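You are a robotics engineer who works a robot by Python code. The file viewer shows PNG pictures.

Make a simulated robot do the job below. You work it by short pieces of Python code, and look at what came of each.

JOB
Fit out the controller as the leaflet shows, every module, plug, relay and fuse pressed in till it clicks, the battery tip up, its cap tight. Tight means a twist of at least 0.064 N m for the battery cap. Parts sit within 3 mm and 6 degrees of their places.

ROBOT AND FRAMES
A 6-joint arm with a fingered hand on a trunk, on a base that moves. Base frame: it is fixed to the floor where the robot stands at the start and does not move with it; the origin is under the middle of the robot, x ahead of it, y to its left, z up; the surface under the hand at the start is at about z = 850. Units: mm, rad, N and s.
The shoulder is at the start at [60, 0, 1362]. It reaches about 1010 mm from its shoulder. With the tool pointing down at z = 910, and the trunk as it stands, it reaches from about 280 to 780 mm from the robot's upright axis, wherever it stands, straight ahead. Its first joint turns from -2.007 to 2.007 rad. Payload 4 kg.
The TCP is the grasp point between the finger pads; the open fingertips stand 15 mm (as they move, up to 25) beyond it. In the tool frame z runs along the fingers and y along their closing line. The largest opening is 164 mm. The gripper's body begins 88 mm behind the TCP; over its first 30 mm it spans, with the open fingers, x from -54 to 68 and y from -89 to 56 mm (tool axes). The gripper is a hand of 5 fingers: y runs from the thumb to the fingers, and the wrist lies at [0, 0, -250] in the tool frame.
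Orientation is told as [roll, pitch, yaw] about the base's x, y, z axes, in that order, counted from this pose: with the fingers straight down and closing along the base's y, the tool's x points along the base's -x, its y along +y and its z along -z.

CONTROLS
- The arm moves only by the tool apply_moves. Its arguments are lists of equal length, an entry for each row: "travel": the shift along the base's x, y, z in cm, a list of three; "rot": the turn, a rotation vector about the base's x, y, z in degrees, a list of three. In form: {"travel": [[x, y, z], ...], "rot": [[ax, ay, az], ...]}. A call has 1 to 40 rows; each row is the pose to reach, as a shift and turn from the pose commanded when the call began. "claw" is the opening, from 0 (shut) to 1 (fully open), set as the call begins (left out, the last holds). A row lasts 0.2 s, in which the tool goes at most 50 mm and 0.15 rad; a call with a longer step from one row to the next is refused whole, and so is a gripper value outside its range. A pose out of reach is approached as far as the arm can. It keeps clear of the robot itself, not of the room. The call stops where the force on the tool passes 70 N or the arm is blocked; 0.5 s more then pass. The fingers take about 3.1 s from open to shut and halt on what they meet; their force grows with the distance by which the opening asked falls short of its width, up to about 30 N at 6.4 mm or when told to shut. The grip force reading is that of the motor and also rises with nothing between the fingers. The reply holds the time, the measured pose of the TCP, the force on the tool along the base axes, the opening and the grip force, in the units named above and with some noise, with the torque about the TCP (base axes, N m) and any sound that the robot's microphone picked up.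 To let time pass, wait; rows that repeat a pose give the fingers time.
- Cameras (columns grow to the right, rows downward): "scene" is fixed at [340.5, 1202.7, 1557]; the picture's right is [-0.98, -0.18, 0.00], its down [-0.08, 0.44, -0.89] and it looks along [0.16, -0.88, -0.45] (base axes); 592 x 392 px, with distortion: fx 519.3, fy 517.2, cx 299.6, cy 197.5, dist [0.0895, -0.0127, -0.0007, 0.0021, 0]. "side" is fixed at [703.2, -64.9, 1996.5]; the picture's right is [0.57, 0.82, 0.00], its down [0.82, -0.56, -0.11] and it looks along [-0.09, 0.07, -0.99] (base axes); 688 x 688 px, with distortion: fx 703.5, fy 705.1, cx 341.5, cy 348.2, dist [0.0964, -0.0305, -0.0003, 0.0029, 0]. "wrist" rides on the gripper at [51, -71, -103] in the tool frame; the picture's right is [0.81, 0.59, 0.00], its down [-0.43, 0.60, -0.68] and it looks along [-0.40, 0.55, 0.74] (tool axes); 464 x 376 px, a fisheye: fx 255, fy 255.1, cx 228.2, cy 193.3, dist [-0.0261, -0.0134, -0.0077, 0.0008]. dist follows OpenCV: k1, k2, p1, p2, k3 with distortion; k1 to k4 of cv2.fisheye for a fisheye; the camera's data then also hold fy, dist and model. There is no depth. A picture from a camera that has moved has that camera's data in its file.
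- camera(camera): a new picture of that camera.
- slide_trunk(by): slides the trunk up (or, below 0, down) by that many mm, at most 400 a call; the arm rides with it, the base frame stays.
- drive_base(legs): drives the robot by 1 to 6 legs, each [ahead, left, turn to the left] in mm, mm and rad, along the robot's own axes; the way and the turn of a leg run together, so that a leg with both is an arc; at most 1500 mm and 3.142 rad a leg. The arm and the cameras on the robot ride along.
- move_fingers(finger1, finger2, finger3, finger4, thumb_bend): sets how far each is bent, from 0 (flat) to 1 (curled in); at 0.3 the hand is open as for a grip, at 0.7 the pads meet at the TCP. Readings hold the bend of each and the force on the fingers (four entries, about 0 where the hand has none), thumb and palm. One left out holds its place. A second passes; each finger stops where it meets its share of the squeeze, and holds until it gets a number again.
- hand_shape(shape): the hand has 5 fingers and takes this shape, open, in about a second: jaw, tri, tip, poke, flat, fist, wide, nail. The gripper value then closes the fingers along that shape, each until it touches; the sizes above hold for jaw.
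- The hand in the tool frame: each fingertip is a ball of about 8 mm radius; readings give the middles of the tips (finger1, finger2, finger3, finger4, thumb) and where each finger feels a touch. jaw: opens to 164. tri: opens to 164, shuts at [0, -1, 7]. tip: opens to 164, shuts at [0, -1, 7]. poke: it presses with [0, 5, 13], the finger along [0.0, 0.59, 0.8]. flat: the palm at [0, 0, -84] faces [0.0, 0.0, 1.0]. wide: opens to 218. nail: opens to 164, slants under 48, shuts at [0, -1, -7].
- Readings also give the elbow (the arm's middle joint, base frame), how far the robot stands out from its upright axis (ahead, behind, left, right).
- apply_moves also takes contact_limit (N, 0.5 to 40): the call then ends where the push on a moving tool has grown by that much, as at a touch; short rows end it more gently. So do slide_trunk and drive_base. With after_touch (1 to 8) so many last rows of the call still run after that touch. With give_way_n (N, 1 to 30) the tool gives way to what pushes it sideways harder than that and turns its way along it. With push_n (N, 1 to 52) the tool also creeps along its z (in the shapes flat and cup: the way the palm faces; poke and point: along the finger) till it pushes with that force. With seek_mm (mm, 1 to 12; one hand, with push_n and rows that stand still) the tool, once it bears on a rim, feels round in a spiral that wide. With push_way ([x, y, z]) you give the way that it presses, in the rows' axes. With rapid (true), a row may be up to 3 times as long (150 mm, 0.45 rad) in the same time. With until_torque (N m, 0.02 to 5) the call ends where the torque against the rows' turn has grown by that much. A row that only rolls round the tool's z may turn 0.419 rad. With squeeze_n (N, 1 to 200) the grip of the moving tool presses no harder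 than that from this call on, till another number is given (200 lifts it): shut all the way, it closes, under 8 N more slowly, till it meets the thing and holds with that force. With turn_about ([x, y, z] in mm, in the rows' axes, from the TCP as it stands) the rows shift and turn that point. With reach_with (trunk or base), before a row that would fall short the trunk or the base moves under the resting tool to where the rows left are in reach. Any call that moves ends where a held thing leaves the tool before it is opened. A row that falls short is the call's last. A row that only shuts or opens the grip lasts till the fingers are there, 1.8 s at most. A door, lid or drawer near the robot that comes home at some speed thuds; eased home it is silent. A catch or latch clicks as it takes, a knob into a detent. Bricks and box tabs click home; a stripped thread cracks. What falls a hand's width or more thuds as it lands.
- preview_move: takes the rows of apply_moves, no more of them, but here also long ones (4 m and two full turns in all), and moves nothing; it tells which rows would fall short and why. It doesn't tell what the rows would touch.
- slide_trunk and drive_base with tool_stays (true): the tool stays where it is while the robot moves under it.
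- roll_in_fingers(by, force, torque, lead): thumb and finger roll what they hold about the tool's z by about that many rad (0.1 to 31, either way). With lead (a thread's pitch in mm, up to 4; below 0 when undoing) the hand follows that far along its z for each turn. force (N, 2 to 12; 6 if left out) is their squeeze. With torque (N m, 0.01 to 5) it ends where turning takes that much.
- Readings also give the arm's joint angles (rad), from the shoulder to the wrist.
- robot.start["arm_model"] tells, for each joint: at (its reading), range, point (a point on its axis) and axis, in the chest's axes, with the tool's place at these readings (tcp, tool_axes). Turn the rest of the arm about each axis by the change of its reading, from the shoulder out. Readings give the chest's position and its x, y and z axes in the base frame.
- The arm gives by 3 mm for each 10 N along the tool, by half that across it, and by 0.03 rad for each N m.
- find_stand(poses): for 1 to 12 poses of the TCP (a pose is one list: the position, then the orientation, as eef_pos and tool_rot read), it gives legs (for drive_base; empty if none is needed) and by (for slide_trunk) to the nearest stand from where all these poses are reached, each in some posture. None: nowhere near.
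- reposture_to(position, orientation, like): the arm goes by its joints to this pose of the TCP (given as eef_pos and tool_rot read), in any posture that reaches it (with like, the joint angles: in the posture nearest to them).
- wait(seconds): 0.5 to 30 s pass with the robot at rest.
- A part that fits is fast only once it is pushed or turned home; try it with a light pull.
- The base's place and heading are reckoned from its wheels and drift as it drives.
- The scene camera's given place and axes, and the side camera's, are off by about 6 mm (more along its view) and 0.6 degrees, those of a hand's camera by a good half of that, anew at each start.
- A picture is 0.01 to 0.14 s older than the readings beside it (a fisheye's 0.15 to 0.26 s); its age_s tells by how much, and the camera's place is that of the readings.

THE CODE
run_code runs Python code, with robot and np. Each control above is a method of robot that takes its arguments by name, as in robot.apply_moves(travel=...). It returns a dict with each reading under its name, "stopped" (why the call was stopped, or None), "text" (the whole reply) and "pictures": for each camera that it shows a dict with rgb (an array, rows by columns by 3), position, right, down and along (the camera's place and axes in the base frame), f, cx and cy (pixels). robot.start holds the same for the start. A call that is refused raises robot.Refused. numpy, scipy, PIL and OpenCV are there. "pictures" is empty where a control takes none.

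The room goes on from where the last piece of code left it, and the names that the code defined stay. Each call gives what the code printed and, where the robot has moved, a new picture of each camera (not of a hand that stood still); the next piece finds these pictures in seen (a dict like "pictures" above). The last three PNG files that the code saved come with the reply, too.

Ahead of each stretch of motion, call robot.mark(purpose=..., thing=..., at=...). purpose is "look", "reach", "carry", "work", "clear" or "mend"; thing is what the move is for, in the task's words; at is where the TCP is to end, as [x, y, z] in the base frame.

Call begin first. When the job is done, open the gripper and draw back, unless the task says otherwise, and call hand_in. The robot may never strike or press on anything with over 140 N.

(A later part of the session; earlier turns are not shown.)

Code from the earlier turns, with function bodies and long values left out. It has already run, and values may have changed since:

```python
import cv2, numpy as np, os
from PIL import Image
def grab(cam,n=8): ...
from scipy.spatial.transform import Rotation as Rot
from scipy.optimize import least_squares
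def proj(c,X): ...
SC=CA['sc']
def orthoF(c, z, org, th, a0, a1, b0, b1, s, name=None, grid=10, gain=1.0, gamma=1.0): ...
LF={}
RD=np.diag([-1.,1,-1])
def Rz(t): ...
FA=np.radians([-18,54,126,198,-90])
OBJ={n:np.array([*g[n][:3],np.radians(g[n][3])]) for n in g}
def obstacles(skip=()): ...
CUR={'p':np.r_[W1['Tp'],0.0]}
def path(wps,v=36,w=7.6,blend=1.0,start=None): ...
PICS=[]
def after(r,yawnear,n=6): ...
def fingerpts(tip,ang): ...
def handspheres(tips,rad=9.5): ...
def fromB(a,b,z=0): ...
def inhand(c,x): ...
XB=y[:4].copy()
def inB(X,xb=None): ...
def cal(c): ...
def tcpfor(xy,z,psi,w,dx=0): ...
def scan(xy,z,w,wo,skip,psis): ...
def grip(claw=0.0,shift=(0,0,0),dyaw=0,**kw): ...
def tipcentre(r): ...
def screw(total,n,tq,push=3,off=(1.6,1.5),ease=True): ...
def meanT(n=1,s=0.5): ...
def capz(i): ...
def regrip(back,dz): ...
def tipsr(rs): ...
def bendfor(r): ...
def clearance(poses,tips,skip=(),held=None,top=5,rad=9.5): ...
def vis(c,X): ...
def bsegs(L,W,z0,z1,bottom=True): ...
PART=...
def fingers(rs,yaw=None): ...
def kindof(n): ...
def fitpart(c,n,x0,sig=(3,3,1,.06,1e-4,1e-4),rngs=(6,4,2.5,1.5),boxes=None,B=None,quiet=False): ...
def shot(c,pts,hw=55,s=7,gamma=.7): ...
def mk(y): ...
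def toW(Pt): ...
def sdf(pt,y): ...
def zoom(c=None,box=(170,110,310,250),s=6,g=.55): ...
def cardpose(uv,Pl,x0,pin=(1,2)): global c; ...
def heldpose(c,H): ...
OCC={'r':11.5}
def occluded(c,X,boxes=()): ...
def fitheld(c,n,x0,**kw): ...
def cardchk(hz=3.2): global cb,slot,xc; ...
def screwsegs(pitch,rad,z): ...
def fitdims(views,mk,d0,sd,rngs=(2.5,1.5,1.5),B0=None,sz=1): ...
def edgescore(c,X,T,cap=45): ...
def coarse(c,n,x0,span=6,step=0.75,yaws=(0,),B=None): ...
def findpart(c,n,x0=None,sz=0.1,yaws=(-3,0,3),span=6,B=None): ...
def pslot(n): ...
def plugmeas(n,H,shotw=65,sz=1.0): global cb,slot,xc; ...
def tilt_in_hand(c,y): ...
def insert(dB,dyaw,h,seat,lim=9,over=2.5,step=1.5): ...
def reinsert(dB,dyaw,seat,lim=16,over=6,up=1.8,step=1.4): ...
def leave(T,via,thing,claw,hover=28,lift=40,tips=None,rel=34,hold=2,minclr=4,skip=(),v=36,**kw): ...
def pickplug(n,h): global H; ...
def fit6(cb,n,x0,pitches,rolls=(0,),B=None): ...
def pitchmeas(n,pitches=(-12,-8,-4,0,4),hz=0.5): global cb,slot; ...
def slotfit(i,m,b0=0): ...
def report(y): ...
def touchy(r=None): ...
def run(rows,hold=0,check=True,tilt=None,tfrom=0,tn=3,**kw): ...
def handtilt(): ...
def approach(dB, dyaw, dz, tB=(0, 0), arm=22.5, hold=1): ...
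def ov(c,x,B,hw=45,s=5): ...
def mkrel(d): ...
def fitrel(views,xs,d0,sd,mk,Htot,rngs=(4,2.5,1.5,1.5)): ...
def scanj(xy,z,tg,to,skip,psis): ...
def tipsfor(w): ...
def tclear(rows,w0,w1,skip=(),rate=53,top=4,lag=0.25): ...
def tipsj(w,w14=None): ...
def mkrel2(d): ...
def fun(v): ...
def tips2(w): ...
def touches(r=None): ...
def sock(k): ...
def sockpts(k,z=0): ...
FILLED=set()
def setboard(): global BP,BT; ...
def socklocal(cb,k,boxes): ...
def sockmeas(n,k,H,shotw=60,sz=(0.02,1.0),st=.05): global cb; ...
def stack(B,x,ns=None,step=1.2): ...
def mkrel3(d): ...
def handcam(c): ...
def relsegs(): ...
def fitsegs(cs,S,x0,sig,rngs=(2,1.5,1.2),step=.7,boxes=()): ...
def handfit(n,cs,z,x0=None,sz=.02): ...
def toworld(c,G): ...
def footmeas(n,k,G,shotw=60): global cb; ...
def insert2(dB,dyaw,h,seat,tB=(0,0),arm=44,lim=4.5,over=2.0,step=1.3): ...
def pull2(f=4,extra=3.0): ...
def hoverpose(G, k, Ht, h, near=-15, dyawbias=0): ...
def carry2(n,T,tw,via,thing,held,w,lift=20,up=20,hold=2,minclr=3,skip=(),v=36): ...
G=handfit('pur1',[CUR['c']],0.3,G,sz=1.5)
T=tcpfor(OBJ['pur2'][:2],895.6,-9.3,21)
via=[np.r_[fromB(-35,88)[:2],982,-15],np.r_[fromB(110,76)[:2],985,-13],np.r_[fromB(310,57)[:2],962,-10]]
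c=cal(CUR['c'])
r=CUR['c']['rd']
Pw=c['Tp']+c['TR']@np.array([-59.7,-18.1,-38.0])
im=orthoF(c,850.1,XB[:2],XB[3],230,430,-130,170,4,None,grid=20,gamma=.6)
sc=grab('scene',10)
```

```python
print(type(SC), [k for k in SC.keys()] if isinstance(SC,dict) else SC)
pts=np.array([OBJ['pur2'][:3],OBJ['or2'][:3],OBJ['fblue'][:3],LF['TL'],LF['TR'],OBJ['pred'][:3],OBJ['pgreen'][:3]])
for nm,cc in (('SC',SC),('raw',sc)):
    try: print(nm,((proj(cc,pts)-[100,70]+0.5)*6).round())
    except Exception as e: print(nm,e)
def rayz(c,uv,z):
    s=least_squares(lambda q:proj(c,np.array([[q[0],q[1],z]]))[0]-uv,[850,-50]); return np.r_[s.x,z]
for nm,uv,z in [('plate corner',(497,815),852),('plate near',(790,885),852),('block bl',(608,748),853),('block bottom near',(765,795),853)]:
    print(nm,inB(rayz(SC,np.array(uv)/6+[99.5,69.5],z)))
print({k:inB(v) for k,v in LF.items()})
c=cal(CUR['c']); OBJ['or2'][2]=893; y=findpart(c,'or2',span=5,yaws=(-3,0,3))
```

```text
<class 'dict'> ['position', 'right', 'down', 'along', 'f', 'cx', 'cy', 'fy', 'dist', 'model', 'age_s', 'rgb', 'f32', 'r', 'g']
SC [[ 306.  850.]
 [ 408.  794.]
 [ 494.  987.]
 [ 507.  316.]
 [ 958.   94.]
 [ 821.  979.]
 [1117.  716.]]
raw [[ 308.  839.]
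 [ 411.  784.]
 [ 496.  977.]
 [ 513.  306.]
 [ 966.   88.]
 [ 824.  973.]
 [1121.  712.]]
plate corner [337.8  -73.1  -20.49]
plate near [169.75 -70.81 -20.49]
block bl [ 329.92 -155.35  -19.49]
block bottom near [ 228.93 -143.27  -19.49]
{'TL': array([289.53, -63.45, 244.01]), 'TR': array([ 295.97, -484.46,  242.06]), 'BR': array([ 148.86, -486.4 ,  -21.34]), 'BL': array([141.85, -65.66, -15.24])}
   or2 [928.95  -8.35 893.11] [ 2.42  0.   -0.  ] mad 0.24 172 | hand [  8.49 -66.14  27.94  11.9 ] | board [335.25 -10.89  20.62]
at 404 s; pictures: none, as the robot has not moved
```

```python
OBJ['or2']=np.r_[928.95,-8.35,893,np.radians(2.6)]; OBJ['pur2']=np.r_[952.07,51.35,893,np.radians(-10.2)]
obstacles0=obstacles
def obstacles(skip=()):
    O=obstacles0(skip); R=Rz(XB[3])
    O['wall']=(fromB(396.7+100,0)+[0,0,300],R,np.array([100,900,900.])); O['stand']=(fromB(270,-275)+[0,0,45],R,np.array([62,135,68.]))
    return {k:v for k,v in O.items() if k not in skip}
def hand6(tips,rad):
    S,N=handspheres(tips,rad); S=S[:-4]; N=N[:-4]
    E=[[0,0,-108,56],[55,-77,-112,22],[36,-50,-128,14],[0,0,-165,35],[0,0,-205,45],[0,0,-250,48]]
    return np.vstack([S,E]),N+['palm','cam','cam','wr','wr','wr']
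def Rhand(psi,tw): return Rot.from_rotvec(np.radians([tw[0],tw[1],0])).as_matrix()@Rz(np.radians(psi))@RD
def clr6(PR,tips,skip=(),extra=None,top=5,rad=8.6):
    S,N=hand6(tips,rad)
    if extra is not None: S=np.vstack([S,np.c_[extra,np.zeros(len(extra))]]); N=N+['held']*len(extra)
    best={}; O=obstacles(skip)
    for i,(p,R) in enumerate(PR):
        C=S[:,:3]@R.T+p[:3]; rr=S[:,3]; w=p[:3]+R@[0,0,-250]; d=np.r_[(np.array([200,101])-w[:2]),0]; d=d/np.linalg.norm(d)*0.8+[0,0,0.6]
        C=np.vstack([C,w+d*50,w+d*100,w+d*150]); rr=np.r_[rr,42,42,42]; NN=N+['arm']*3
        for n,(cen,Rb,h) in O.items():
            q=np.abs((C-cen)@Rb)-h
            if n in('cap','neck','bat'): q=np.c_[np.hypot(*(C-cen)[:,:2].T)-h[0],q[:,2]]
            dd=np.linalg.norm(np.clip(q,0,None),axis=1)+np.minimum(q.max(1),0)-rr; k=np.argmin(dd)
            if n not in best or dd[k]<best[n][0]: best[n]=(round(float(dd[k]),1),NN[k],i)
    return sorted(best.items(),key=lambda kv:kv[1][0])[:top]
print('check now',clr6([(c['Tp'],c['TR'])],CUR['c']['rd']['fingertips'],top=3))
def grippose(n,dpsi,back,left,depth=None):
    psi=np.degrees(OBJ[n][3])+dpsi; tw=(Rz(XB[3])@np.array([-left,-back,0]))[:2]; R=Rhand(psi,tw)
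    depth=depth or 3.2+21.6*np.tan(np.radians(back))
    return OBJ[n][:3]-[0,0,depth]-R@np.array([0,-2.1,6.3]),R,psi,tw
for n,opts in (('pur2',[(0,12,0),(0,14,0),(-4,12,0),(-7,11,0),(-7,12,0),(-7,13,0)]),('or2',[(0,7,0),(0,8,0),(0,9,0),(0,8,2),(0,9,3)])):
    for o in opts:
        p,R,psi,tw=grippose(n,*o); print(n,o,p,clr6([(p,R),(p+[0,0,14],R),(p+[0,0,28],R)],tipsj(35),skip=['pur2'] if n=='or2' else [],top=4))
def prev(p,R):
    c=CUR['c']; R0=Rhand(CUR['p'][3],[0,0]); t=robot.preview_move(travel=[((np.array(p)-CUR['p'][:3])/10).tolist()],rot=[np.degrees(Rot.from_matrix(R@R0.T).as_rotvec()).tolist()])['text']; return t
for k,back in (('K3',12),('K4',9),('K4',12)):
    for z in (905,925,960,985):
        print(k,back,z,prev(np.r_[sock(k)[:2],z],Rhand(-15,(Rz(XB[3])@np.array([0,-back,0]))[:2]))[:150])
```

```text
check now [('wall', (-0.3, 'f4', 0)), ('pur2', (14.0, 'f4', 0)), ('or2', (26.3, 'f5', 0))]
pur2 (0, 12, 0) [951.18  53.76 891.33] [('wall', (0.5, 'f4', 2)), ('pur2', (1.3, 'f1', 0)), ('or2', (6.7, 'f5', 0)), ('table', (21.0, 'f1', 0))]
pur2 (0, 14, 0) [950.98  53.81 890.48] [('pur2', (1.1, 'f1', 1)), ('wall', (2.4, 'f4', 0)), ('or2', (6.4, 'f5', 0)), ('table', (19.4, 'f1', 0))]
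pur2 (-4, 12, 0) [951.32  53.73 891.36] [('pur2', (1.1, 'f4', 0)), ('wall', (1.3, 'f4', 0)), ('or2', (6.9, 'f5', 0)), ('table', (20.9, 'f1', 0))]
pur2 (-7, 11, 0) [951.53  53.67 891.8 ] [('pur2', (0.8, 'f4', 0)), ('wall', (1.2, 'f4', 0)), ('or2', (7.4, 'f5', 0)), ('table', (21.7, 'f1', 0))]
pur2 (-7, 12, 0) [951.42  53.7  891.39] [('pur2', (0.7, 'f4', 0)), ('wall', (2.2, 'f4', 2)), ('or2', (7.2, 'f5', 0)), ('table', (20.9, 'f1', 0))]
pur2 (-7, 13, 0) [951.32  53.73 890.97] [('pur2', (0.6, 'f4', 0)), ('wall', (3.2, 'f4', 2)), ('or2', (7.0, 'f5', 0)), ('table', (20.0, 'f1', 0))]
or2 (0, 7, 0) [928.12  -6.05 893.32] [('wall', (1.5, 'f4', 2)), ('or2', (1.7, 'f1', 0)), ('leaflet', (10.8, 'wr', 1)), ('stand', (21.8, 'cam', 0))]
or2 (0, 8, 0) [928.01  -6.03 892.91] [('or2', (1.7, 'f1', 0)), ('wall', (2.4, 'f4', 2)), ('leaflet', (10.1, 'wr', 1)), ('stand', (21.5, 'cam', 0))]
or2 (0, 9, 0) [927.91  -6.   892.5 ] [('or2', (1.6, 'f1', 0)), ('wall', (3.3, 'f4', 0)), ('leaflet', (9.3, 'wr', 0)), ('stand', (21.1, 'cam', 0))]
or2 (0, 8, 2) [928.08  -5.82 892.84] [('or2', (1.7, 'f1', 0)), ('wall', (2.4, 'f4', 2)), ('leaflet', (14.9, 'cam', 2)), ('table', (23.9, 'f2', 0))]
or2 (0, 9, 3) [928.    -5.69 892.39] [('or2', (1.7, 'f1', 0)), ('wall', (3.3, 'f4', 0)), ('leaflet', (13.0, 'cam', 2)), ('table', (22.9, 'f2', 0))]
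K3 12 905 would fall short: row 1 (row 1: the arm can't take that pose from this posture; short by 141.0 mm and 0.07 rad; another posture of the arm reaches the
K3 12 925 would fall short: row 1 (row 1: the arm can't take that pose from this posture; short by 128.0 mm and 0.07 rad; another posture of the arm reaches the
K3 12 960 every row is in reach
fingertips at the last pose, as now bent (base frame): [[537.0, 149.0, 946.0], [554.0, 173.0, 949.0], [582.0, 167.0, 955.0], [57
K3 12 985 would fall short: row 1 (row 1: joint 3 at its end (1 is at the shoulder); short by 6.0 mm and 0.0 rad; the last pose is in reach with the trunk moved
K4 9 905 would fall short: row 1 (row 1: the arm can't take that pose from this posture; short by 130.0 mm and 0.052 rad; another posture of the arm reaches th
K4 9 925 would fall short: row 1 (row 1: the arm can't take that pose from this posture; short by 120.0 mm and 0.052 rad; another posture of the arm reaches th
K4 9 960 would fall short: row 1 (row 1: the arm can't take that pose from this posture; short by 98.0 mm and 0.035 rad; the last pose is in reach with the tru
K4 9 985 would fall short: row 1 (row 1: the arm can't take that pose from this posture; short by 85.0 mm and 0.035 rad; the last pose is in reach with the tru
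K4 12 905 would fall short: row 1 (row 1: the arm can't take that pose from this posture; short by 145.0 mm and 0.07 rad; another posture of the arm reaches the
K4 12 925 would fall short: row 1 (row 1: the arm can't take that pose from this posture; short by 143.0 mm and 0.07 rad; another posture of the arm reaches the
K4 12 960 would fall short: row 1 (row 1: the arm can't take that pose from this posture; short by 121.0 mm and 0.07 rad; the last pose is in reach with the tru
K4 12 985 would fall short: row 1 (row 1: the arm can't take that pose from this posture; short by 110.0 mm and 0.07 rad; the last pose is in reach with the tru
at 404 s; pictures: scene, wrist, side
```

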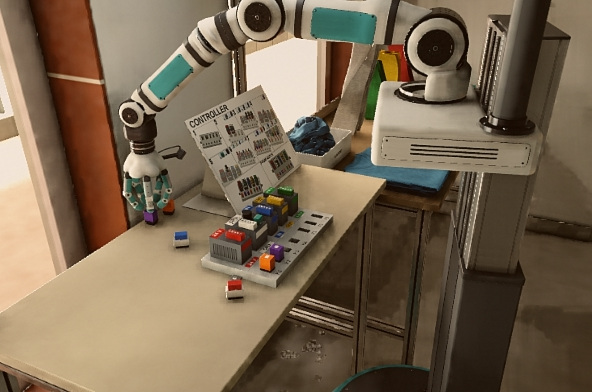

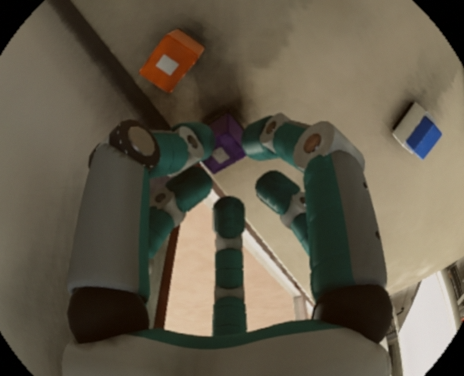

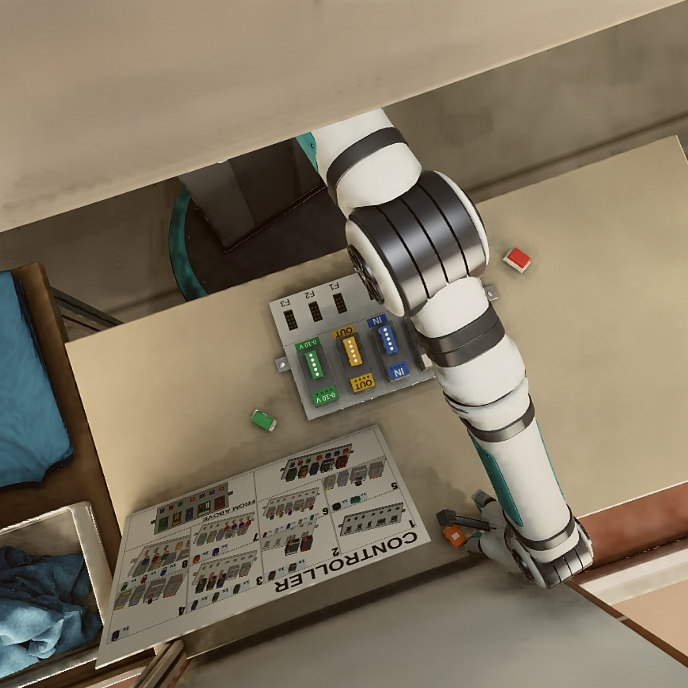

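```python
am=robot.start['arm_model']; print(am)
rd=CUR['c']['rd']; print({k:v for k,v in rd.items() if k not in('text','pictures')})
for i in (152,153,155,160,161,162,163,164): print(i,PICS[i]['rd'].get('joints',PICS[i]['rd'].get('arm_joints')))
```

```text
{'at': [0.72309, 0.26669, 0.0, 2.07275, -0.00017, 0.80215, -2.29389], 'range': [[-1.95477, 1.95477], [-0.31416, 2.70526], [0.0, 0.0], [0.03491, 2.56563], [-2.86234, 2.86234], [-1.41372, 1.41372], [-3.00197, 3.00197]], 'point': [[59.0, 0.2, -99.6], [58.9, 0.2, 0.4], [79.7, -18.2, 102.5], [156.5, -86.1, 330.5], [246.6, -165.6, 268.7], [394.9, -296.4, 77.7], [395.0, -296.4, 7.7]], 'axis': [[0.0008, -0.0002, -1.0], [0.6617, 0.7498, 0.0004], [0.0, 0.0, 0.0], [0.6617, 0.7498, 0.0004], [0.5395, -0.4758, -0.6946], [0.6617, 0.7498, 0.0003], [0.0008, -0.0002, -1.0]], 'slides': [False, False, False, False, False, False, False], 'tcp': [395.1, -296.4, -172.3], 'tool_axes': [[-1.0, 0.0, -0.0008], [0.0, 1.0, -0.0002], [0.0008, -0.0002, -1.0]]}
{'stopped': None, 't': 404.1, 'eef_pos': [948.2, 54.3, 919.4], 'tool_rot': [-0.007, -0.024, -0.168], 'contact_force': [-25.1, 5.5, 5.2], 'mean force': [-21.27, 4.82, 5.78], 'ft_torque': [-0.35, -1.25, -0.35], 'grip_width': 33.4, 'grasp_force': 0.0, 'shape': 'jaw', 'bend': [0.61, 0.62, 0.62, 0.65, 0.62], 'finger forces': [0.0, 0.1, 0.1, 25.3, 0.0, 0.0], 'fingertips': [[24.8, -8.5, 7.0], [13.5, 19.6, 6.8], [-15.8, 21.3, 6.7], [-16.8, -7.3, 5.6], [0.0, -25.7, 6.6]], 'touch': [None, None, None, [-59.7, -18.1, -38.0], None], 'joint angles': [0.063, 1.337, 0.0, 0.949, -0.012, 0.834, -1.459], 'elbow': [611.2, 78.0, 1405.7], "joints allow a turn about the tool's z of": [4.363, -1.396], 'trunk travel left (down, up)': [-889.0, 101.0], 'robot x, y, heading': [200.1, 101.6, -0.001], 'stands out': [806.0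, 340.0, 308.0, 308.0], 'chest position': [200.4, 101.2, 1361.6], 'chest axes': [[1.0, 0.0001, 0.0009], [-0.0001, 1.0, -0.0014], [-0.0009, 0.0014, 1.0]]}
152 None
153 None
155 None
160 None
161 None
162 None
163 None
164 None
at 404 s; pictures: none, as the robot has not moved
```

```python
for i in (152,153,155,160,161,162,163,164): print(i,PICS[i]['rd']['joint angles'],PICS[i]['rd']['chest position'])
AX=np.array(am['axis']); PT=np.array(am['point']); Q0=np.array(am['at']); TC=np.array(am['tcp']); TA=np.array(am['tool_axes']).T
def fk(q,chest):
    R=np.eye(3); t=np.zeros(3)
    for i in range(7):
        if i==2: continue
        Ri=Rot.from_rotvec(AX[i]/np.linalg.norm(AX[i])*(q[i]-Q0[i])).as_matrix(); t=t+R@(PT[i]-Ri@PT[i]); R=R@Ri
    return R@TC+t+chest,R@TA
CH=np.array(rd['chest position']); print(fk(rd['joint angles'],CH)[0],rd['eef_pos'])
def ik(p,R,q0,chest=CH):
    ix=[0,1,3,4,5,6]
    def f(v):
        q=np.zeros(7); q[ix]=v; pp,RR=fk(q,chest); return np.r_[pp-p,200*Rot.from_matrix(RR@R.T).as_rotvec(),0.01*(v-np.array(q0)[ix])]
    s=least_squares(f,np.array(q0)[ix]); q=np.zeros(7); q[ix]=s.x; return q
for dx,dz in ((0,0),(0,95),(-60,0),(-60,-100),(-100,-100)):
    ch=CH+[dx,0,dz]; print('stand',dx,dz)
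    for k,back in (('K3',0),('K3',12),('K4',0),('K4',8),('F1',0),('F3',0)):
        R=Rhand(-15,(Rz(XB[3])@np.array([0,-back,0]))[:2]); q=ik(np.r_[sock(k)[:2],907],R,[0,.5,0,2.2,0,-.2 if dx==0 or back else .2,-1.2],ch); q2=ik(np.r_[sock(k)[:2],975],R,q,ch); print('   ',k,back,q.round(2),q2[[3,4,5]].round(2))
    p,R,_,_=grippose('pur2',-4,13,0); print('    pur2',ik(p,R,rd['joint angles'],ch).round(2))
```

```text
152 [-0.414, 0.82, 0.0, 2.244, -0.096, 0.086, -0.78] [203.8, 100.9, 1360.9]
153 [-0.429, 0.831, 0.0, 2.248, -0.417, 0.065, -0.429] [203.8, 101.0, 1360.9]
155 [-0.44, 0.874, 0.0, 2.217, -0.586, 0.072, -0.288] [202.0, 101.0, 1361.7]
160 [-0.3, 0.815, 0.0, 2.3, -0.073, 0.058, -0.929] [202.7, 101.9, 1361.9]
161 [-0.319, 0.84, 0.0, 2.293, -0.634, 0.035, -0.34] [202.7, 102.0, 1361.9]
162 [-0.319, 0.866, 0.0, 2.279, -0.822, 0.028, -0.152] [203.0, 100.0, 1361.0]
163 [-0.319, 0.86, 0.0, 2.283, -0.853, 0.03, -0.119] [204.0, 100.6, 1361.3]
164 [0.063, 1.337, 0.0, 0.949, -0.012, 0.834, -1.459] [200.4, 101.2, 1361.6]
[946.5   55.85 920.76] [948.2, 54.3, 919.4]
stand 0 0
    K3 0 [-0.16  0.86  0.    2.35 -0.   -0.07 -1.15] [2.45 0.   0.07]
    K3 12 [-0.24  0.88  0.    2.45  0.27 -0.39 -1.32] [ 2.56  0.41 -0.25]
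    K4 0 [-0.01  0.86  0.    2.39  3.14  0.11 -4.44] [ 2.49  3.15 -0.04]
    K4 8 [-0.05  0.87  0.    2.46  0.13 -0.33 -1.39] [ 2.57  0.24 -0.18]
    F1 0 [ 0.19  0.86  0.    2.41 -0.   -0.13 -1.5 ] [2.52 0.   0.01]
    F3 0 [ 0.49  0.86  0.    2.4   0.   -0.11 -1.8 ] [ 2.5  -0.01  0.03]
    pur2 [ 0.05  1.3   0.    1.15 -0.1   0.47 -1.29]
stand 0 95
    K3 0 [-0.16  1.16  0.    2.16 -0.   -0.18 -1.15] [ 2.3  -0.   -0.11]
    K3 12 [-0.24  1.2   0.    2.25  0.21 -0.5  -1.26] [ 2.4   0.24 -0.43]
    K4 0 [-0.01  1.17  0.    2.2  -0.   -0.22 -1.3 ] [ 2.34 -0.   -0.15]
    K4 8 [-0.05  1.19  0.    2.26  0.1  -0.45 -1.35] [ 2.41  0.12 -0.37]
    F1 0 [ 0.19  1.17  0.    2.22 -0.   -0.25 -1.5 ] [ 2.36 -0.   -0.17]
    F3 0 [ 0.49  1.17  0.    2.21  0.   -0.23 -1.8 ] [ 2.35  0.   -0.16]
    pur2 [ 0.05  1.56  0.    0.9  -0.11  0.46 -1.29]
stand -60 0
    K3 0 [-0.13  0.88  0.    2.19  0.    0.07 -1.18] [2.28 0.   0.19]
    K3 12 [-0.2   0.88  0.    2.31  0.38 -0.25 -1.49] [ 2.41  0.72 -0.14]
    K4 0 [-0.01  0.87  0.    2.23  0.    0.04 -1.3 ] [2.33 0.   0.16]
    K4 8 [-0.04  0.87  0.    2.32  0.23 -0.18 -1.5 ] [ 2.42  0.73 -0.06]
    F1 0 [ 0.16  0.87  0.    2.26  0.    0.01 -1.47] [2.36 0.   0.14]
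    F3 0 [ 0.4   0.87  0.    2.26  3.14 -0.01 -4.85] [ 2.35  3.14 -0.14]
    pur2 [ 0.05  1.49  0.    0.74 -0.08  0.69 -1.32]
stand -60 -100
    K3 0 [-0.13  0.57  0.    2.31  0.    0.26 -1.18] [2.35 0.   0.42]
    K3 12 [-0.2   0.54  0.    2.44  1.25 -0.1  -2.37] [ 2.49  2.61 -0.18]
    K4 0 [-0.01  0.55  0.    2.36  0.    0.23 -1.3 ] [2.4 0.  0.4]
    K4 8 [-0.04  0.53  0.    2.45 -0.95  0.05 -0.33] [ 2.5  -0.19  0.22]
    F1 0 [ 0.16  0.54  0.    2.39  0.    0.21 -1.46] [2.43 0.   0.39]
    F3 0 [ 0.4   0.54  0.    2.39 -0.    0.21 -1.71] [ 2.43 -0.    0.39]
    pur2 [ 0.05  1.25  0.    0.94 -0.07  0.73 -1.32]
stand -100 -100
    K3 0 [-0.12  0.62  0.    2.19  0.    0.33 -1.19] [2.23 0.   0.48]
    K3 12 [-0.17  0.58  0.    2.33 -1.14  0.1  -0.01] [ 2.38 -0.4   0.23]
    K4 0 [-0.01  0.6   0.    2.24  0.    0.3  -1.3 ] [2.28 0.   0.46]
    K4 8 [-0.04  0.57  0.    2.34 -0.38  0.11 -0.9 ] [ 2.38 -0.15  0.27]
    F1 0 [ 0.14  0.59  0.    2.27  0.    0.28 -1.45] [2.31 0.   0.44]
    F3 0 [ 0.36  0.58  0.    2.28 -0.    0.28 -1.67] [ 2.32 -0.    0.44]
    pur2 [ 0.04  1.44  0.    0.56 -0.06  0.92 -1.34]
at 404 s; pictures: none, as the robot has not moved
```

```python
CUR['t']=np.zeros(2)
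def decomp(TR,near):
    up=-TR[:,2]; ax=np.cross([0,0,1],up); s=np.linalg.norm(ax); tv=ax/(s+1e-12)*np.arcsin(s); R=Rot.from_rotvec(-tv).as_matrix()@TR@RD; psi=np.degrees(np.arctan2(R[1,0],R[0,0])); return psi+360*round((near-psi)/360),np.degrees(tv[:2])
def argsT(rows,tilts):
    R0=Rhand(CUR['p'][3],CUR['t']); return dict(travel=((rows[:,:3]-CUR['p'][:3])/10).tolist(),rot=[np.degrees(Rot.from_matrix(Rhand(p[3],t)@R0.T).as_rotvec()).tolist() for p,t in zip(rows,tilts)])
def runT(rows,tilts=None,hold=0,check=True,**kw):
    rows=np.array(rows,float); tilts=np.tile(CUR['t'],(len(rows),1)) if tilts is None else np.array(tilts,float)
    rows=np.vstack([rows]+[rows[-1:]]*hold); tilts=np.vstack([tilts]+[tilts[-1:]]*hold); A=argsT(rows,tilts)
    if check:
        t=robot.preview_move(**A)['text']
        if 'every row is in reach' not in t: raise Exception('PREVIEW: '+t)
    r=robot.apply_moves(**A,**kw); c=after(r,rows[-1,3]); psi,tm=decomp(c['TR'],rows[-1,3]); CUR['m'][3]=psi; CUR['tm']=tm; print('   psi %.2f'%psi,'tilt',tm,'q',r['joint angles'])
    if r['stopped'] or 'out of reach' in r['text']:
        CUR['p']=CUR['m'].copy(); k=np.argmin(np.linalg.norm(rows[:,:3]-CUR['m'][:3],axis=1)); CUR['t']=tilts[-1].copy() if np.abs(tilts[-1]-tilts[min(1,len(tilts)-1)]).max()<.01 else tm
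    else: CUR['p']=rows[-1].copy(); CUR['t']=tilts[-1].copy()
    return r
def PRs(rows,tilts,k=3):
    A=np.c_[np.vstack([CUR['p'],rows]),np.vstack([CUR['t'],tilts])]; D=np.vstack([A[i]+(A[i+1]-A[i])*t for i in range(len(A)-1) for t in np.linspace(0,1,k+1)[1:]])
    return [(d[:3],Rhand(d[3],d[4:])) for d in D]
pg,Rg,psi,tw=grippose('pur2',-4,14,0); eA=Rz(XB[3])[:,0]; p=CUR['p']; Hv=np.r_[pg+[0,0,30]-eA*1.0,psi]
rows=np.array([p+np.r_[-eA*9,-0.5],p+np.r_[-eA*10,-2],Hv+np.r_[-eA*2.5,0.8],Hv]); tilts=np.outer([0.2,0.6,0.9,1],tw)
for q in PRs(rows,tilts,1): print(clr6([q],tipsj(35),top=2))
robot.mark(purpose='mend',thing='purple relay for K3 (hand off the wall)',at=[float(v) for v in Hv[:3]])
r=runT(rows,tilts,hold=1)
c=cal(CUR['c']); y=findpart(c,'pur2',span=4,yaws=(-3,0,3)); print(clr6([(c['Tp'],c['TR'])],r['fingertips'],top=3))
Image.fromarray(shot(c,[fitpart.pts],hw=60,s=7)).save('a.png')
```

```text
[('wall', (-0.6, 'f4', 0)), ('pur2', (14.4, 'f4', 0))]
[('wall', (5.1, 'f4', 0)), ('pur2', (16.1, 'f2', 0))]
[('wall', (5.4, 'f4', 0)), ('pur2', (12.1, 'f1', 0))]
[('wall', (4.3, 'f4', 0)), ('pur2', (9.9, 'f1', 0))]
t 405.8 pos [951.3, 53.4, 918.9] rot [ -0.17 -13.92 -13.92] F [-0.5, 0.2, -0.3] T [0.01, 0.02, 0.0] w 34.3 gf 0.1 ff [0.0, 0.1, 0.0, 0.1, 0.0, 0.0] stopped None
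   > joints allow a turn about the tool's z of: [4.189, -1.745]
   cam-derived [950.99  54.22 919.77 -13.83] tilt [ -3.5  -13.32] pic 165
   psi -13.86 tilt [ -3.5  -13.31] q [0.049, 1.208, 0.0, 1.248, -0.112, 0.45, -1.281]
   pur2 [953.82  50.72 893.07] [-8.83 -0.    0.  ] mad 0.12 117 | hand [ 2.87 -2.62 26.79  5.01] | board [343.88  52.61  20.59]
[('wall', (2.7, 'f4', 0)), ('pur2', (9.2, 'f1', 0)), ('leaflet', (22.7, 'cam', 0))]
at 406 s; pictures: scene, wrist, side, a.png
```

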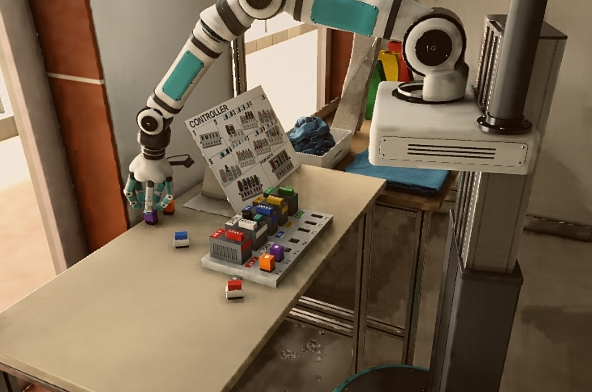

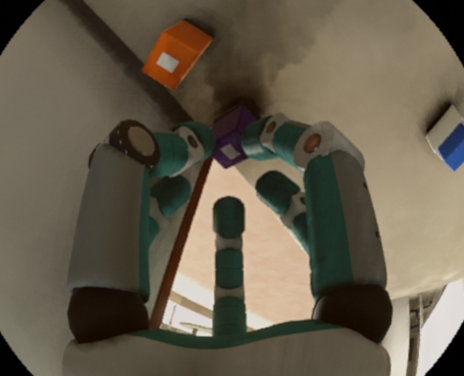

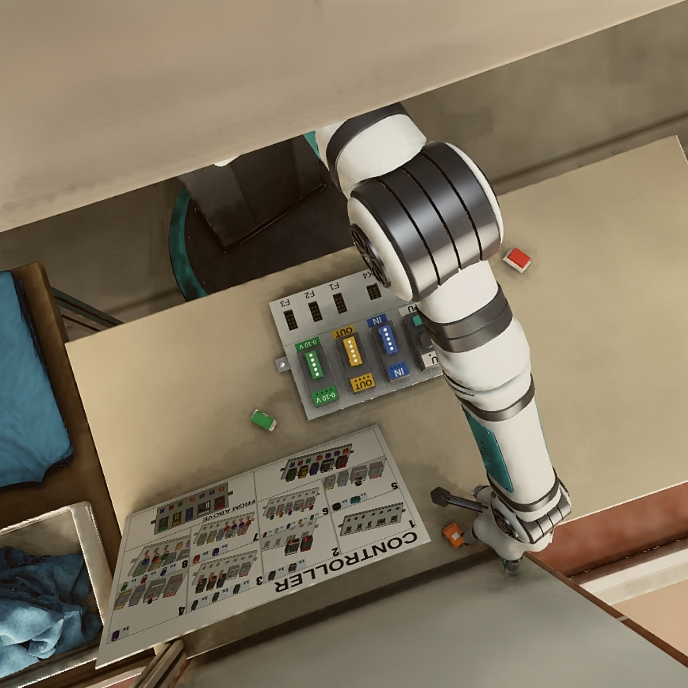

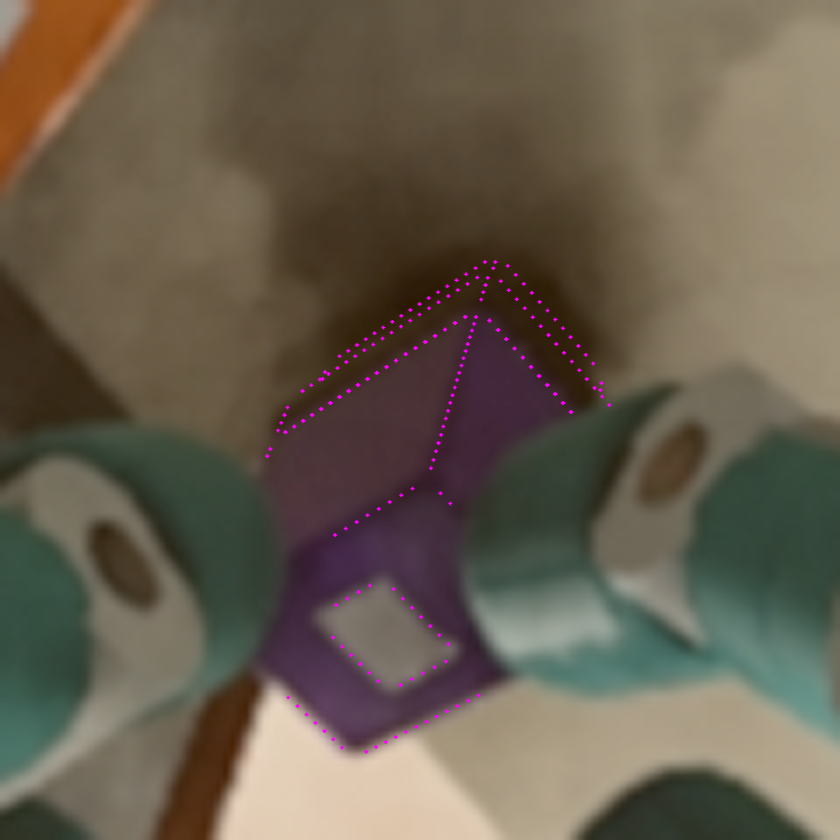

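```python
WALL=[398.4]
def obstacles(skip=()):
    O=obstacles0(skip); R=Rz(XB[3])
    O['wall']=(fromB(WALL[0]+100,0)+[0,0,300],R,np.array([100,900,900.])); O['stand']=(fromB(270,-275)+[0,0,45],R,np.array([62,135,68.]))
    return {k:v for k,v in O.items() if k not in skip}
OBJ['pur2']=y[:4].copy(); OBJ['pur2'][3]=np.radians(-9.6)
tgt=OBJ['pur2'][:3]-[0,0,3.0+21.6*np.tan(np.radians(13.8))]-c['TR']@np.array([0.2,-2.1,6.3]); d=tgt-c['Tp']; print(d,clr6([(c['Tp']+d*k,c['TR']) for k in (0.5,0.7,.85,1)],tipsj(35),top=3))
p=CUR['p']; rows=path([p+np.r_[d[:2],d[2]*0.3,0],p+np.r_[d,0]],v=7)
robot.mark(purpose='reach',thing='purple relay for K3',at=[float(v) for v in (p[:3]+d)])
r=runT(rows,contact_limit=4); print(r['fingertips'],r['touch'])
c=cal(CUR['c']); y=findpart(c,'pur2',sz=1.5,span=3,yaws=(0,)); print(c['TR'].T@(y[:3]-[0,0,8.3]-c['Tp']))
Image.fromarray(shot(c,[fitpart.pts],hw=60,s=7)).save('a.png')
```

```text
[  2.08  -1.13 -28.84] [('pur2', (0.9, 'f4', 2)), ('wall', (2.7, 'f4', 3)), ('or2', (6.0, 'f5', 3))]
t 407.5 pos [953.7, 53.3, 889.7] rot [ -0.17 -13.81 -13.92] F [-0.2, -0.2, 0.2] T [-0.01, -0.02, -0.02] w 34.3 gf 0.0 ff [0.0, 0.0, 0.0, 0.0, 0.0, 0.0] stopped None
   > joints allow a turn about the tool's z of: [4.189, -1.745]
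   cam-derived [952.02  52.28 890.   -13.78] tilt [ -3.45 -13.45] pic 166
   psi -13.79 tilt [ -3.46 -13.45] q [0.051, 1.281, 0.0, 1.185, -0.113, 0.44, -1.281]
Traceback (most recent call last):
  File "code225", line 10, in <module>
    r=runT(rows,contact_limit=4); print(r['fingertips'],r['touch'])
                                                        ~^^^^^^^^^
KeyError: 'touch'
at 408 s; pictures: scene, wrist, side
```

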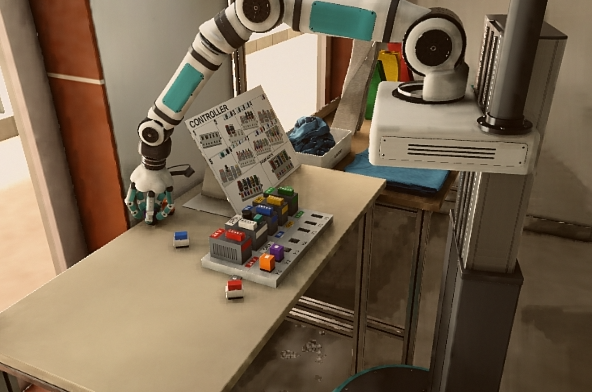

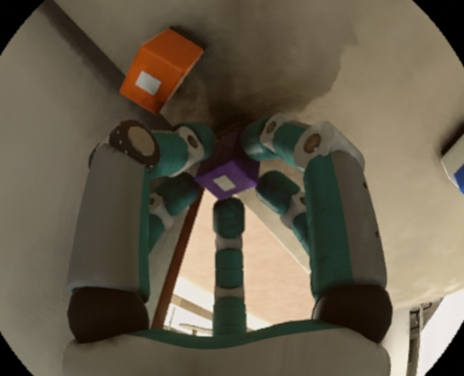

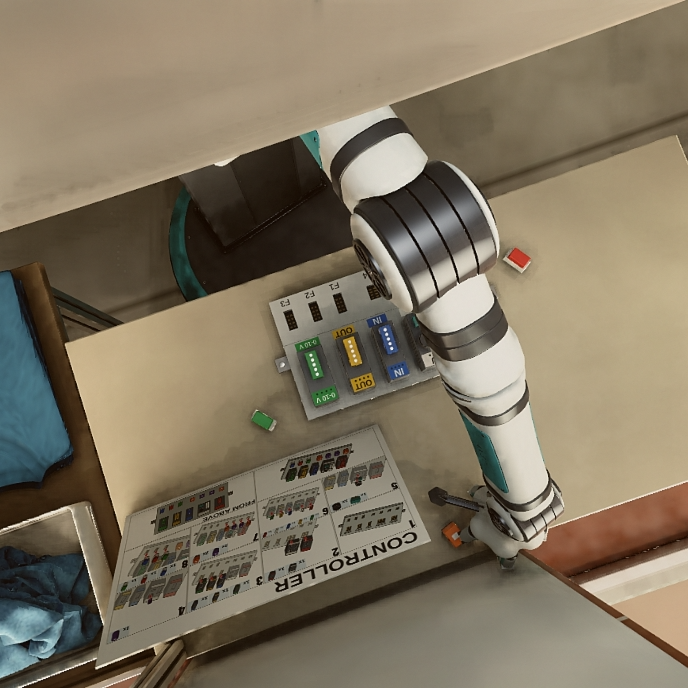

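```python
print(r['fingertips'])
c=cal(CUR['c']); y=findpart(c,'pur2',sz=1.5,span=3,yaws=(0,)); print(c['TR'].T@(y[:3]-[0,0,8.3]-c['Tp']))
Image.fromarray(shot(c,[fitpart.pts],hw=60,s=7,gamma=.5)).save('a.png')
tipsW=np.array(r['fingertips'])@c['TR'].T+c['Tp']; print((tipsW-y[:3])@Rz(y[3]))
```

```text
[[24.8, -8.5, 7.0], [13.5, 19.6, 6.8], [-15.8, 21.3, 6.7], [-24.0, -7.7, 6.4], [0.0, -25.7, 6.6]]
   pur2 [951.97  49.38 890.61] [-8.58 -0.   -0.  ] mad 0.21 112 | hand [-0.77 -2.84 -0.43  5.19] | board [342.45  50.83  18.12]
[ 1.22 -2.81  7.63]
[[-23.46  -3.58 -13.33]
 [-10.03  23.42 -10.5 ]
 [ 18.43  22.54  -3.38]
 [ 23.64  -7.05  -1.04]
 [ -1.15 -22.87  -6.95]]
at 408 s; pictures: a.png
```

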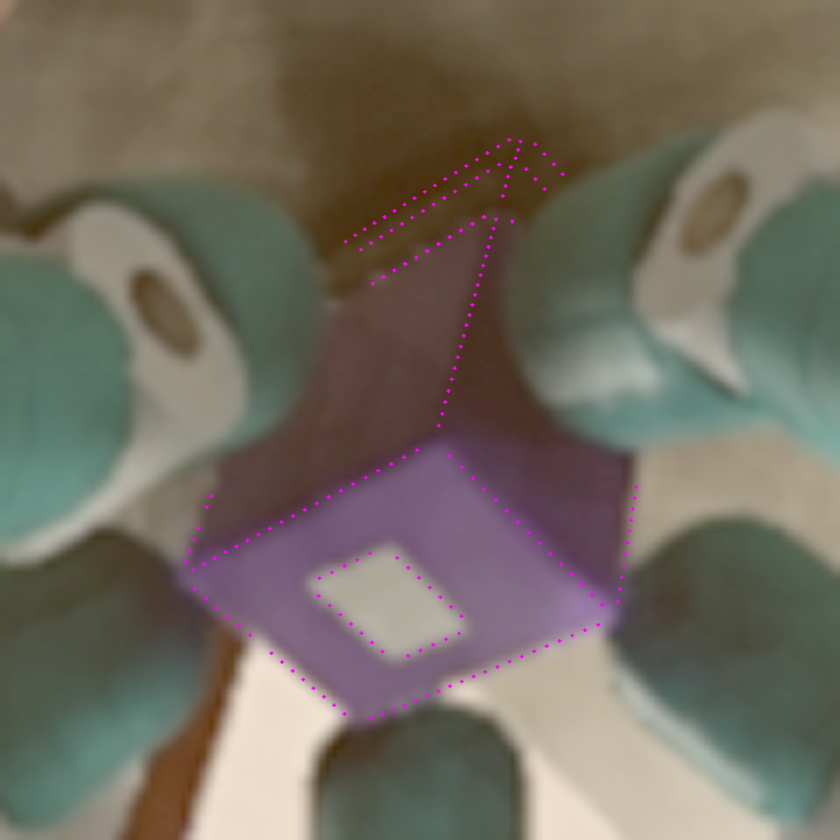

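```python
r=runT([CUR['p']+[0,-0.4,-2.0,0]],check=False)
r=runT([CUR['p']]*2,check=False,claw=0.0); print(r['fingertips'],touches())
c=cal(CUR['c']); x0=np.r_[y[:2],y[2]+0.5,y[3]-0.03]
def coarse6(c,n,x0,tl,span=3):
    best=(-1,None); B=PART[kindof(n)][:1]; o=OCC['r']; OCC['r']=8.6
    for t in tl:
        x=np.r_[x0[:4],t]; X,T,bx,_=stack(B,x); m=~occluded(c,X,bx); X=X[m]; T=T[m]
        for u in np.arange(-span,span+.01,.75):
            for v in np.arange(-span,span+.01,.75):
                s=edgescore(c,X+[u,v,0],T)
                if s>best[0]: best=(s,x+[u,v,0,0,0,0])
    OCC['r']=o; return best[1]
x0[:3]=c['Tp']+c['TR']@np.array([-0.8,-2.2,-3.0])
x=coarse6(c,'pur2',x0,[np.radians(CUR['tm'])*k for k in np.arange(0,1.01,0.125)]); print(np.degrees(x[3:]))
y=fitheld(c,'pur2',x,sig=(2,2,1.5,.06,.06,.06),rngs=(2.5,1.5,1.5),B=PART['relay'][:1]); print(tilt_in_hand(c,y))
Image.fromarray(shot(c,[fitpart.pts],hw=60,s=7,gamma=.5)).save('a.png')
```

```text
t 407.9 pos [952.5, 52.6, 888.6] rot [ -0.17 -13.81 -13.92] F [0.0, 0.2, -1.0] T [0.01, 0.02, -0.02] w 34.3 gf 0.0 ff [0.1, 0.1, 0.0, 0.0, 0.0, 0.1] stopped None
   > joints allow a turn about the tool's z of: [4.189, -1.745]
   cam-derived [952.65  52.5  889.38 -13.83] tilt [ -3.47 -13.44] pic 167
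   psi -13.84 tilt [ -3.47 -13.43] q [0.051, 1.281, 0.0, 1.187, -0.113, 0.436, -1.283]
t 409.2 pos [953.4, 53.2, 887.9] rot [ -0.17 -13.81 -13.81] F [-0.7, 0.1, 0.6] T [0.0, -0.01, -0.03] w 22.2 gf 18.9 ff [17.3, 13.7, 13.7, 16.2, 17.7, 0.0] stopped None
   > mean force: [-0.17, -0.35, 0.64]
   > touch: [[13.6, -5.2, 6.5], [9.3, 9.0, 6.0], [-10.4, 9.6, 6.2], [-15.6, -5.9, 4.5], [-0.8, -12.7, 5.9]]
   > joints allow a turn about the tool's z of: [4.189, -1.745]
   cam-derived [953.44  53.33 889.08 -13.77] tilt [ -3.48 -13.33] pic 168
   psi -13.79 tilt [ -3.49 -13.33] q [0.051, 1.283, 0.0, 1.185, -0.115, 0.438, -1.281]
[[19.4, -4.5, 7.0], [9.0, 13.0, 6.4], [-9.1, 14.1, 6.6], [-20.2, -5.7, 5.7], [0.0, -17.0, 6.2]] [-1.   -1.7  -0.4  -1.72 29.2  22.  ]
[-10.3   -0.44  -1.67]
   pur2 [955.72  52.18 892.37] [-9.79  2.69 -2.69] mad 0.13 78 | hand [-3.2  -0.59 -2.6   3.98] | board [345.33  54.51  19.88]
[11.8   3.53]
at 409 s; pictures: scene, wrist, side, a.png
```

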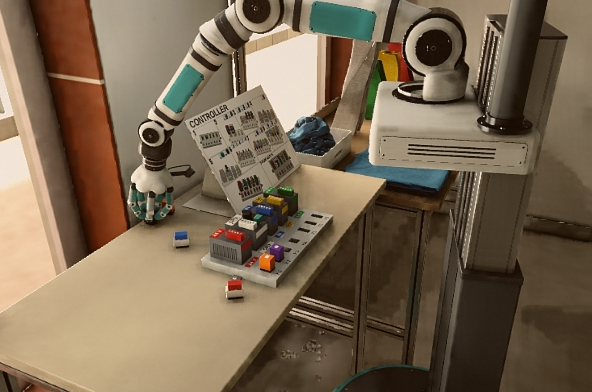

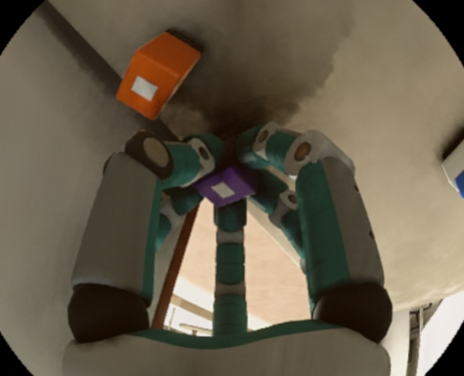

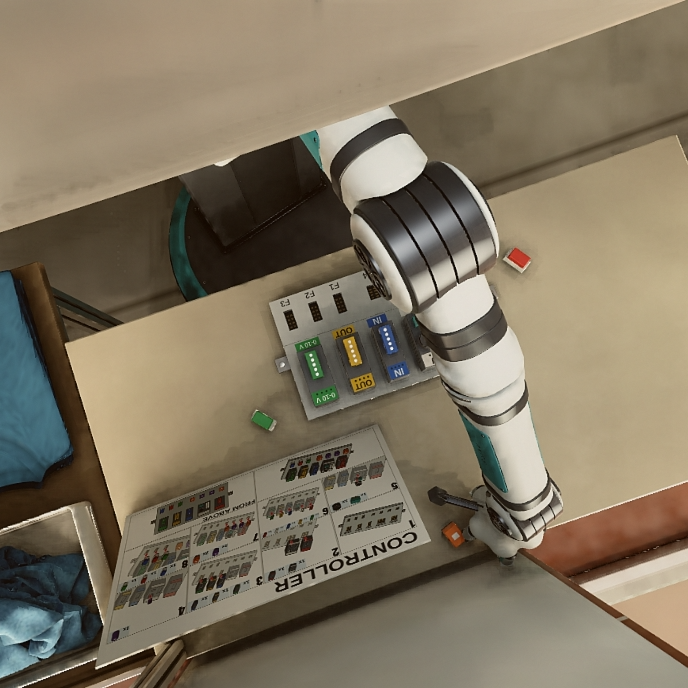

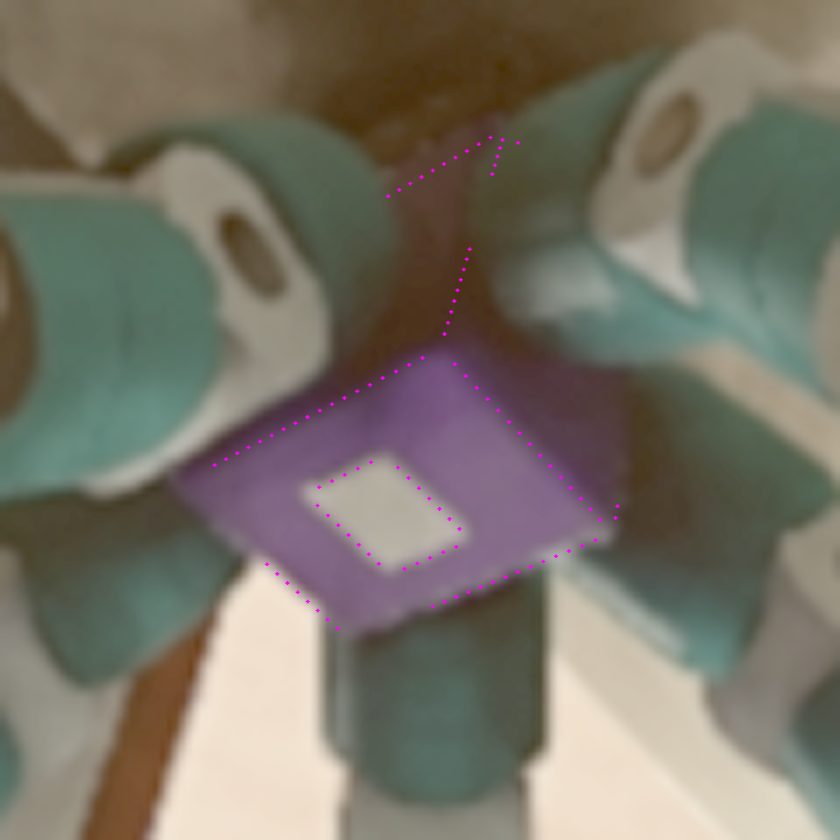

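```python
robot.mark(purpose='carry',thing='purple relay to K3',at=[float(v) for v in np.r_[sock('K3')[:2],920]])
r=robot.slide_trunk(by=95); c=after(r,CUR['p'][3]); print(r['chest position'],r['trunk travel left (down, up)'],r['joint angles'],touches())
CUR['p']=CUR['p']+[0,0,95,0]; psi,CUR['tm']=decomp(c['TR'],-14); CUR['m'][3]=psi; CH=np.array(r['chest position'])
c=cal(CUR['c']); Ry=Rot.from_rotvec([y[4],y[5],0]); x=np.r_[c['Tp']+c['TR']@np.array([-3.2,-0.6,-2.6]),y[3:]]
y=fitheld(c,'pur2',x,sig=(2,2,1.5,.06,.06,.06),rngs=(2.5,1.5,1.5),B=PART['relay'][:1]); print(tilt_in_hand(c,y))
Image.fromarray(np.hstack([shot(c,[fitpart.pts],hw=55,s=7,gamma=.5),zoom(c,(173,100,283,210),s=7,g=.45)])).save('a.png')
```

```text
t 410.9 pos [952.7, 52.1, 983.1] rot [ -0.17 -13.81 -13.92] F [0.3, 0.8, -0.4] T [0.02, 0.01, -0.01] w 22.0 gf 19.2 ff [17.4, 14.2, 14.0, 16.5, 18.7, 0.1] stopped None
   > touch: [[14.4, -5.5, 7.6], [8.6, 9.2, 6.0], [-10.6, 9.9, 6.2], [-15.4, -6.2, 5.5], [0.3, -13.0, 5.8]]
   cam-derived [952.14  52.66 983.9  -13.77] tilt [ -3.47 -13.33] pic 169
[206.0, 100.3, 1457.0] [-984.0, 6.0] [0.051, 1.283, 0.0, 1.187, -0.113, 0.436, -1.281] [-0.5  -1.72 -0.45 -1.58 29.8  22.55]
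   pur2 [954.18  51.17 987.41] [-10.01   2.87  -2.94] mad 0.17 81 | hand [-3.1  -0.96 -2.86  3.76] | board [344.11  53.15 114.92]
[11.6   3.76]
at 411 s; pictures: scene, wrist, side, a.png
```

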